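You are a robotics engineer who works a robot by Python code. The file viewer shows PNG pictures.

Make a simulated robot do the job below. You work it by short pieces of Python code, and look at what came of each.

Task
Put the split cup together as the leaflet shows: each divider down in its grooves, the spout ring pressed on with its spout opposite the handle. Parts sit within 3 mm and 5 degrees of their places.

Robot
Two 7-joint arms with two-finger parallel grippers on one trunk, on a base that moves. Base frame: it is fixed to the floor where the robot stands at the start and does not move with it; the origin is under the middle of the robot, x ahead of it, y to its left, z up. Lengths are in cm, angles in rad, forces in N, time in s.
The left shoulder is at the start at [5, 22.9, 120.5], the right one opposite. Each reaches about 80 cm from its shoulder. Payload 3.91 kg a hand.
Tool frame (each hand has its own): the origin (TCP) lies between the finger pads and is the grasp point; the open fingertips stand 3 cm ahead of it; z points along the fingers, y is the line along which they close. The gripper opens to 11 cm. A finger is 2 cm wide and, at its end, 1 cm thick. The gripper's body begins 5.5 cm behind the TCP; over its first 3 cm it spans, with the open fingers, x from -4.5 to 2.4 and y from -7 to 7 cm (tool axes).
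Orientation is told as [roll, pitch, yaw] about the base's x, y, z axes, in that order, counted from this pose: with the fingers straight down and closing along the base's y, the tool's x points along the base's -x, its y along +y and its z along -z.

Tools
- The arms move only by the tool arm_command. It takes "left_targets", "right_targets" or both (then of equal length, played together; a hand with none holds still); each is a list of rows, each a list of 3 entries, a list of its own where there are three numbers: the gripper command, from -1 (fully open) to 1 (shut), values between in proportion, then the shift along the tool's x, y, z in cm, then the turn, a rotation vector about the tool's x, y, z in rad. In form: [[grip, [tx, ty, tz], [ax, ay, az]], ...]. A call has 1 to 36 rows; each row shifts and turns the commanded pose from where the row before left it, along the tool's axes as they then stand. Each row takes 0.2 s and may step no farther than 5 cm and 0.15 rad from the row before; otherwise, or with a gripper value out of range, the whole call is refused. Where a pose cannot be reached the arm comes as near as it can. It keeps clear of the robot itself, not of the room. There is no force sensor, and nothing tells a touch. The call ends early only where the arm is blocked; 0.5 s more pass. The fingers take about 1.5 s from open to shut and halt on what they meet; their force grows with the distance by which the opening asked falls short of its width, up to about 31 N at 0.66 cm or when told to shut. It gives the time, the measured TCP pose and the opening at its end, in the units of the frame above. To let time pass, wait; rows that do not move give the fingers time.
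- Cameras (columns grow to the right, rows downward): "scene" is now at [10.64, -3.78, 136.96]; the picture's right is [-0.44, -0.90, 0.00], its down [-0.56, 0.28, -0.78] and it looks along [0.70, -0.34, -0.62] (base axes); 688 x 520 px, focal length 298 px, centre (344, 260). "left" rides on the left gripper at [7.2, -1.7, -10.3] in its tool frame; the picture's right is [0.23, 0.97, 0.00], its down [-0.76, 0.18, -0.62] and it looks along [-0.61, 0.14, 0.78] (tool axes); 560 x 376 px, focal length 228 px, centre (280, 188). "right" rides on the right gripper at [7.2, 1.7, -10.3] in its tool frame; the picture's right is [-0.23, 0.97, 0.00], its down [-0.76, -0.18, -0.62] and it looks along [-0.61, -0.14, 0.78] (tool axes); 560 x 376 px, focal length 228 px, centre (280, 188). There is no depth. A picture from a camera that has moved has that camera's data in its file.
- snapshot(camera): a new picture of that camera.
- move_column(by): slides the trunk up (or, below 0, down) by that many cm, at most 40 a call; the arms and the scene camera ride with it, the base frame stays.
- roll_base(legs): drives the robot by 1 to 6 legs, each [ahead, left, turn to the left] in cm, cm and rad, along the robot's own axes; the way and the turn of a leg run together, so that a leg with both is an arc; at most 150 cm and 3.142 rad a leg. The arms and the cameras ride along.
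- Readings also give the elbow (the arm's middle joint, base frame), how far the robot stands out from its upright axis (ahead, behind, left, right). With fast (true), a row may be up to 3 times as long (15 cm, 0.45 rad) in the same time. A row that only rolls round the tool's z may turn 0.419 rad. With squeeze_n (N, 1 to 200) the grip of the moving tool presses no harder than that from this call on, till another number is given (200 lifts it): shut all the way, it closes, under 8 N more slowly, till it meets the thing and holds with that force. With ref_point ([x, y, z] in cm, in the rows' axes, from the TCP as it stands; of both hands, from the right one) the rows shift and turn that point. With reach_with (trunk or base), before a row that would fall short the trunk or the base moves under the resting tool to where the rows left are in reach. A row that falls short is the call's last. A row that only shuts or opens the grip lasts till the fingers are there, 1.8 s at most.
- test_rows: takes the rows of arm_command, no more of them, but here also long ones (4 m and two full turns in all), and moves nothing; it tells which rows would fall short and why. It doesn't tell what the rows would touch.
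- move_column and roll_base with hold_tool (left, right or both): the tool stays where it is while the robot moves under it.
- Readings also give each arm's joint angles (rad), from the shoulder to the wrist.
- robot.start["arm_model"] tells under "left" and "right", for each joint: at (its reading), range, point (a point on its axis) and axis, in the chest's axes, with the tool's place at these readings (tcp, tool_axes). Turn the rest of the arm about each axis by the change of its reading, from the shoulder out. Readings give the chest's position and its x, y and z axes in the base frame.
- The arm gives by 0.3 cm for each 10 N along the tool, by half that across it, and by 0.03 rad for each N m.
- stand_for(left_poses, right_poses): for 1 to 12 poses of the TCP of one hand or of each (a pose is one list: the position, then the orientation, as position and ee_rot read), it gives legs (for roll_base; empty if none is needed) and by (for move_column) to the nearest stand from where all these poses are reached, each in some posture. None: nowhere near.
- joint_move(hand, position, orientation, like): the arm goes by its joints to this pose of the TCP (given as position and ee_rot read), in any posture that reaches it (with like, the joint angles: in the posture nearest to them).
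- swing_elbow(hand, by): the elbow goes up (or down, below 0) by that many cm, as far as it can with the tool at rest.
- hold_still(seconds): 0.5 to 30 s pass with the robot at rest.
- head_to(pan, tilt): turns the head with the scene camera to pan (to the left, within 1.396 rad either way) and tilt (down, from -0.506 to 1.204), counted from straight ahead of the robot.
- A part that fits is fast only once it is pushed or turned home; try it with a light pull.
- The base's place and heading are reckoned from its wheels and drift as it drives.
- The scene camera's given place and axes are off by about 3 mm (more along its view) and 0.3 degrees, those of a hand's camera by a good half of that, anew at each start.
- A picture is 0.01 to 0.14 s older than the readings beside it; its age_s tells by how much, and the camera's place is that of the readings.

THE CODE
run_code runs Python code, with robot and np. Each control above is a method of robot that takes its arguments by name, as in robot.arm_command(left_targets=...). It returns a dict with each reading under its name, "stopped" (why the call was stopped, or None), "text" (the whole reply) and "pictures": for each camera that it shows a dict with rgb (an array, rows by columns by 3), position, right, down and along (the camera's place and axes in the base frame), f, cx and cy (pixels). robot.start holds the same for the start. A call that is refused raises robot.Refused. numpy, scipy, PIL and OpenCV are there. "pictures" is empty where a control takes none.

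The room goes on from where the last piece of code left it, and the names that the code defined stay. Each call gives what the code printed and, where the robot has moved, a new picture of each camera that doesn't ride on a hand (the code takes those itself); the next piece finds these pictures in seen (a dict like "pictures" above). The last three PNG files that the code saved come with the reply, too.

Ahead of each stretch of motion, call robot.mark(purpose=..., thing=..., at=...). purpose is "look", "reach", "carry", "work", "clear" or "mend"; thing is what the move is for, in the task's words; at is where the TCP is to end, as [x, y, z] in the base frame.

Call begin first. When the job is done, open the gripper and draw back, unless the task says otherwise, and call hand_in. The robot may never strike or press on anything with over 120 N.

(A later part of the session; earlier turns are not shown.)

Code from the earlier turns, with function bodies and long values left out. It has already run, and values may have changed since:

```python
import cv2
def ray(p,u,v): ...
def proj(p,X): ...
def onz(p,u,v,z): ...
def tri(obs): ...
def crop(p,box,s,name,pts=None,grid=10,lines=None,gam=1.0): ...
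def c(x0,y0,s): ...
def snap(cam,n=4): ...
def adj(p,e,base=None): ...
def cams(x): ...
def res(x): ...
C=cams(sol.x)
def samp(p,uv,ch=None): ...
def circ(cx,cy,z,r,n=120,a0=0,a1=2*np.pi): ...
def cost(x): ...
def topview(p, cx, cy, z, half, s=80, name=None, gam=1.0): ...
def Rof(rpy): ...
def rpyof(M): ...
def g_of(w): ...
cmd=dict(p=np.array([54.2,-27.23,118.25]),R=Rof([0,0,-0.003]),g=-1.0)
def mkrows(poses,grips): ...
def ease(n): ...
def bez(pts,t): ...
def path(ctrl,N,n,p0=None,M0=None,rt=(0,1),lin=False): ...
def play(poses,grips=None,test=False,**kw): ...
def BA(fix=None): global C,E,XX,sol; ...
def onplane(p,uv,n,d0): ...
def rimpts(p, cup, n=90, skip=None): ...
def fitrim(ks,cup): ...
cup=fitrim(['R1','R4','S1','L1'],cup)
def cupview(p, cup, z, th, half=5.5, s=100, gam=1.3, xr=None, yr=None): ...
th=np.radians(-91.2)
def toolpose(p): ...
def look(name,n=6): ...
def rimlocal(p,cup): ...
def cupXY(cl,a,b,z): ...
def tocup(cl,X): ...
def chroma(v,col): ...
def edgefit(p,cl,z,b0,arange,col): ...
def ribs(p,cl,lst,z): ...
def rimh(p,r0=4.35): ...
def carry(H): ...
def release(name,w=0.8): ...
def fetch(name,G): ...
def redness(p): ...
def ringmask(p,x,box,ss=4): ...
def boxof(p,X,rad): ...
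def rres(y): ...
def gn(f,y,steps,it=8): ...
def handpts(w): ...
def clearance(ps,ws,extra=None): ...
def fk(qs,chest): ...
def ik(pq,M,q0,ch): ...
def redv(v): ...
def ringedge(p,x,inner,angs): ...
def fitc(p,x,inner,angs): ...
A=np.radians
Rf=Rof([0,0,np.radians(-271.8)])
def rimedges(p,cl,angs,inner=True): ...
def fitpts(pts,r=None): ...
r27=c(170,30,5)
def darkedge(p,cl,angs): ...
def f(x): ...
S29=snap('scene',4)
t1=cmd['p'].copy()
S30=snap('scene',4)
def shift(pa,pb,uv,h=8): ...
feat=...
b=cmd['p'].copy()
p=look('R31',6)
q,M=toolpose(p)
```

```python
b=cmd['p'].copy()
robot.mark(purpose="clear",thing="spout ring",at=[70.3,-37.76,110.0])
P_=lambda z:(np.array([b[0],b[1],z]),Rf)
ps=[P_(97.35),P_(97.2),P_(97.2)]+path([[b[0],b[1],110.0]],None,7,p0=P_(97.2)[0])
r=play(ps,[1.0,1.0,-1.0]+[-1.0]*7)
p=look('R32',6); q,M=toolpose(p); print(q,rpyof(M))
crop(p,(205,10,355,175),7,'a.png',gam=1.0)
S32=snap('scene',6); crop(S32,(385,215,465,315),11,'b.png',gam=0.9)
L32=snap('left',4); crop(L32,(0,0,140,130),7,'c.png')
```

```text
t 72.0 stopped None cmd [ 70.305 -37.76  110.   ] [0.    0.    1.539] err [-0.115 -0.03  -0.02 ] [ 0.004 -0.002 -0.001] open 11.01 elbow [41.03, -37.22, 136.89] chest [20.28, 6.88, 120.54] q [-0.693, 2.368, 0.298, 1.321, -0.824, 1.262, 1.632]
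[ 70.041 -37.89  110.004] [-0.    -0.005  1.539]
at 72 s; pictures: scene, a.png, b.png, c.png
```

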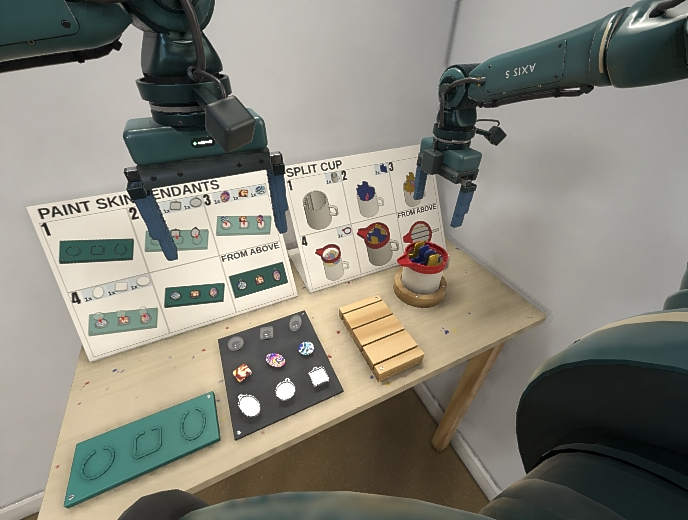

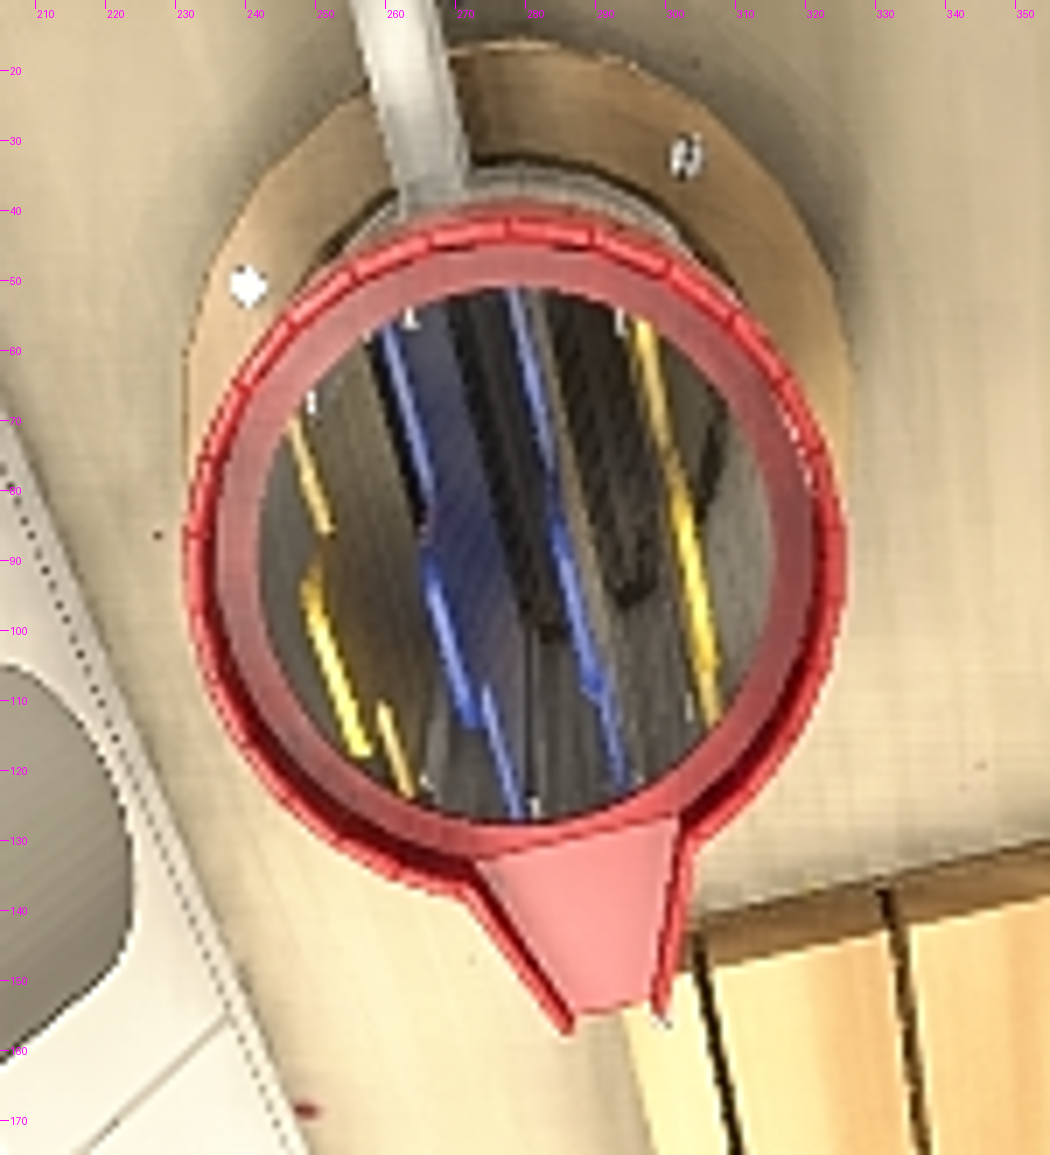

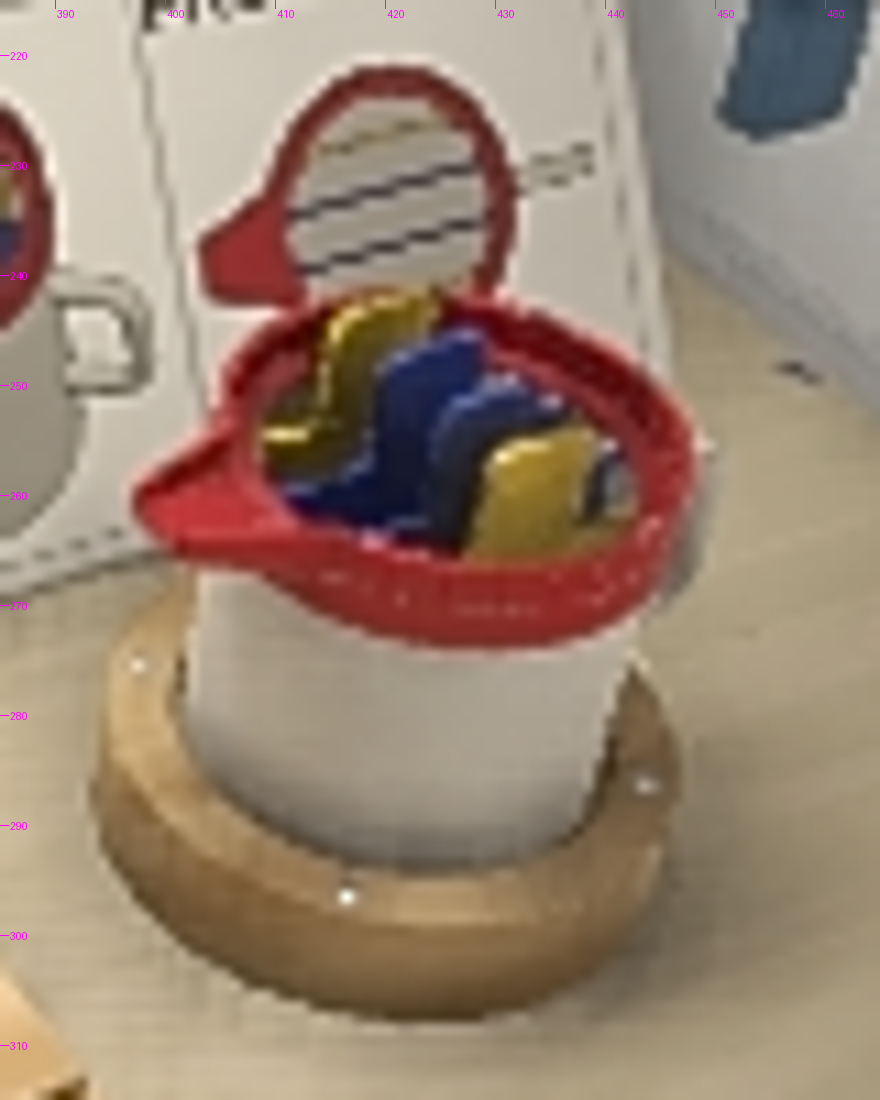

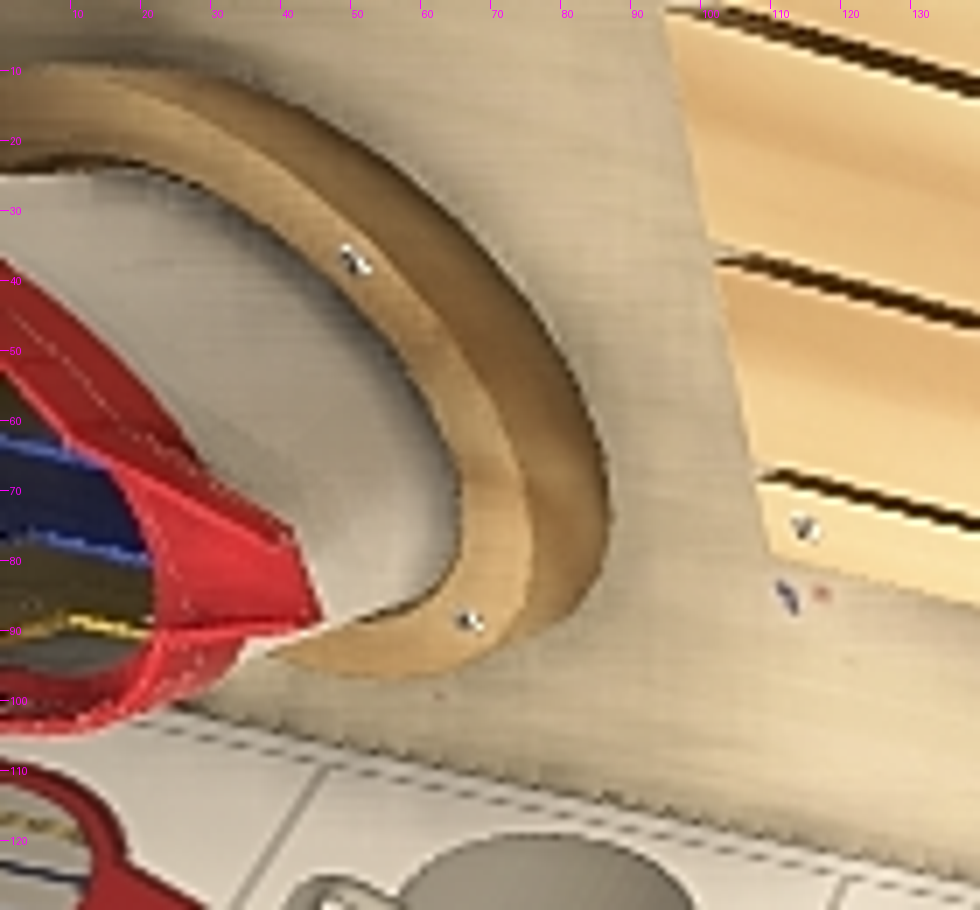

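```python
p=C['R32']; r32=c(205,10,7)
xi=fitc(p,[70.1,-37.85,94.98,3.9],True,A(np.arange(0,360,3)))
ta=onz(p,*r32(569,1033),96.05); tb=onz(p,*r32(662,1015),96.05); m=(ta+tb)/2
print('spout dir',np.degrees(np.arctan2(m[1]-xi[1],m[0]-xi[0])))
h=onz(p,*r32(393,5),92.9); print('handle dir',np.degrees(np.arctan2(h[1]-xi[1],h[0]-xi[0])))
cl=[xi[0],xi[1],cup[2]]
for n,uvs in dict(yfar=[(296,430),(408,785)],bfar=[(388,335),(515,805)],bnear=[(515,298),(620,775)],ynear=[(641,328),(711,712)]).items():
    print(n,[tocup(cl,onz(p,*r32(*uv),94.66))[:2] for uv in uvs])
cupview(p,cl,94.9,th,half=8,s=60,gam=1.0).save('a.png')
```

```text
circle [ 70.046 -37.827  94.98    3.886] 104 0.0065970810707816074
spout dir 88.77739280058081
handle dir -91.49596241904548
yfar [array([2.74 , 2.615]), array([-2.822,  2.542])]
bfar [array([3.591, 0.965]), array([-3.585,  0.892])]
bnear [array([ 3.608, -0.879]), array([-3.489, -0.929])]
ynear [array([ 2.836, -2.511]), array([-2.798, -2.572])]
at 72 s; pictures: a.png
```

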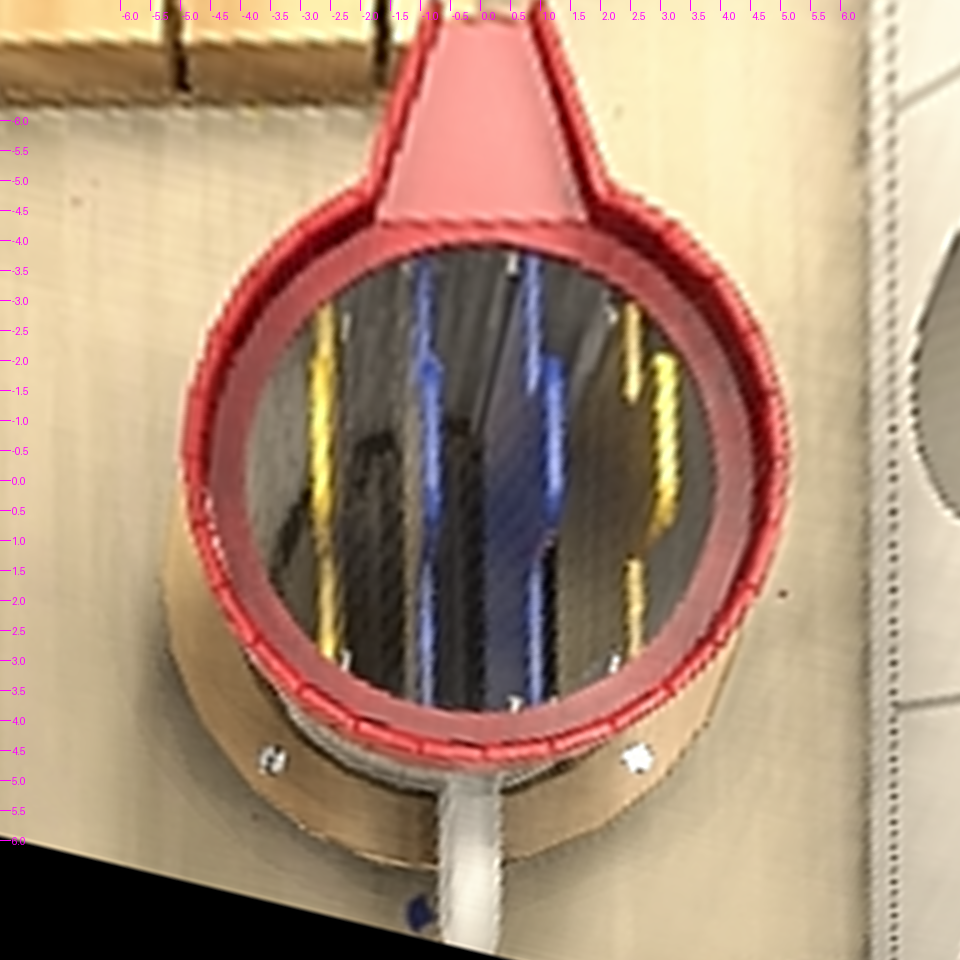

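Request:
hand_in()

```text
Handed in.
```

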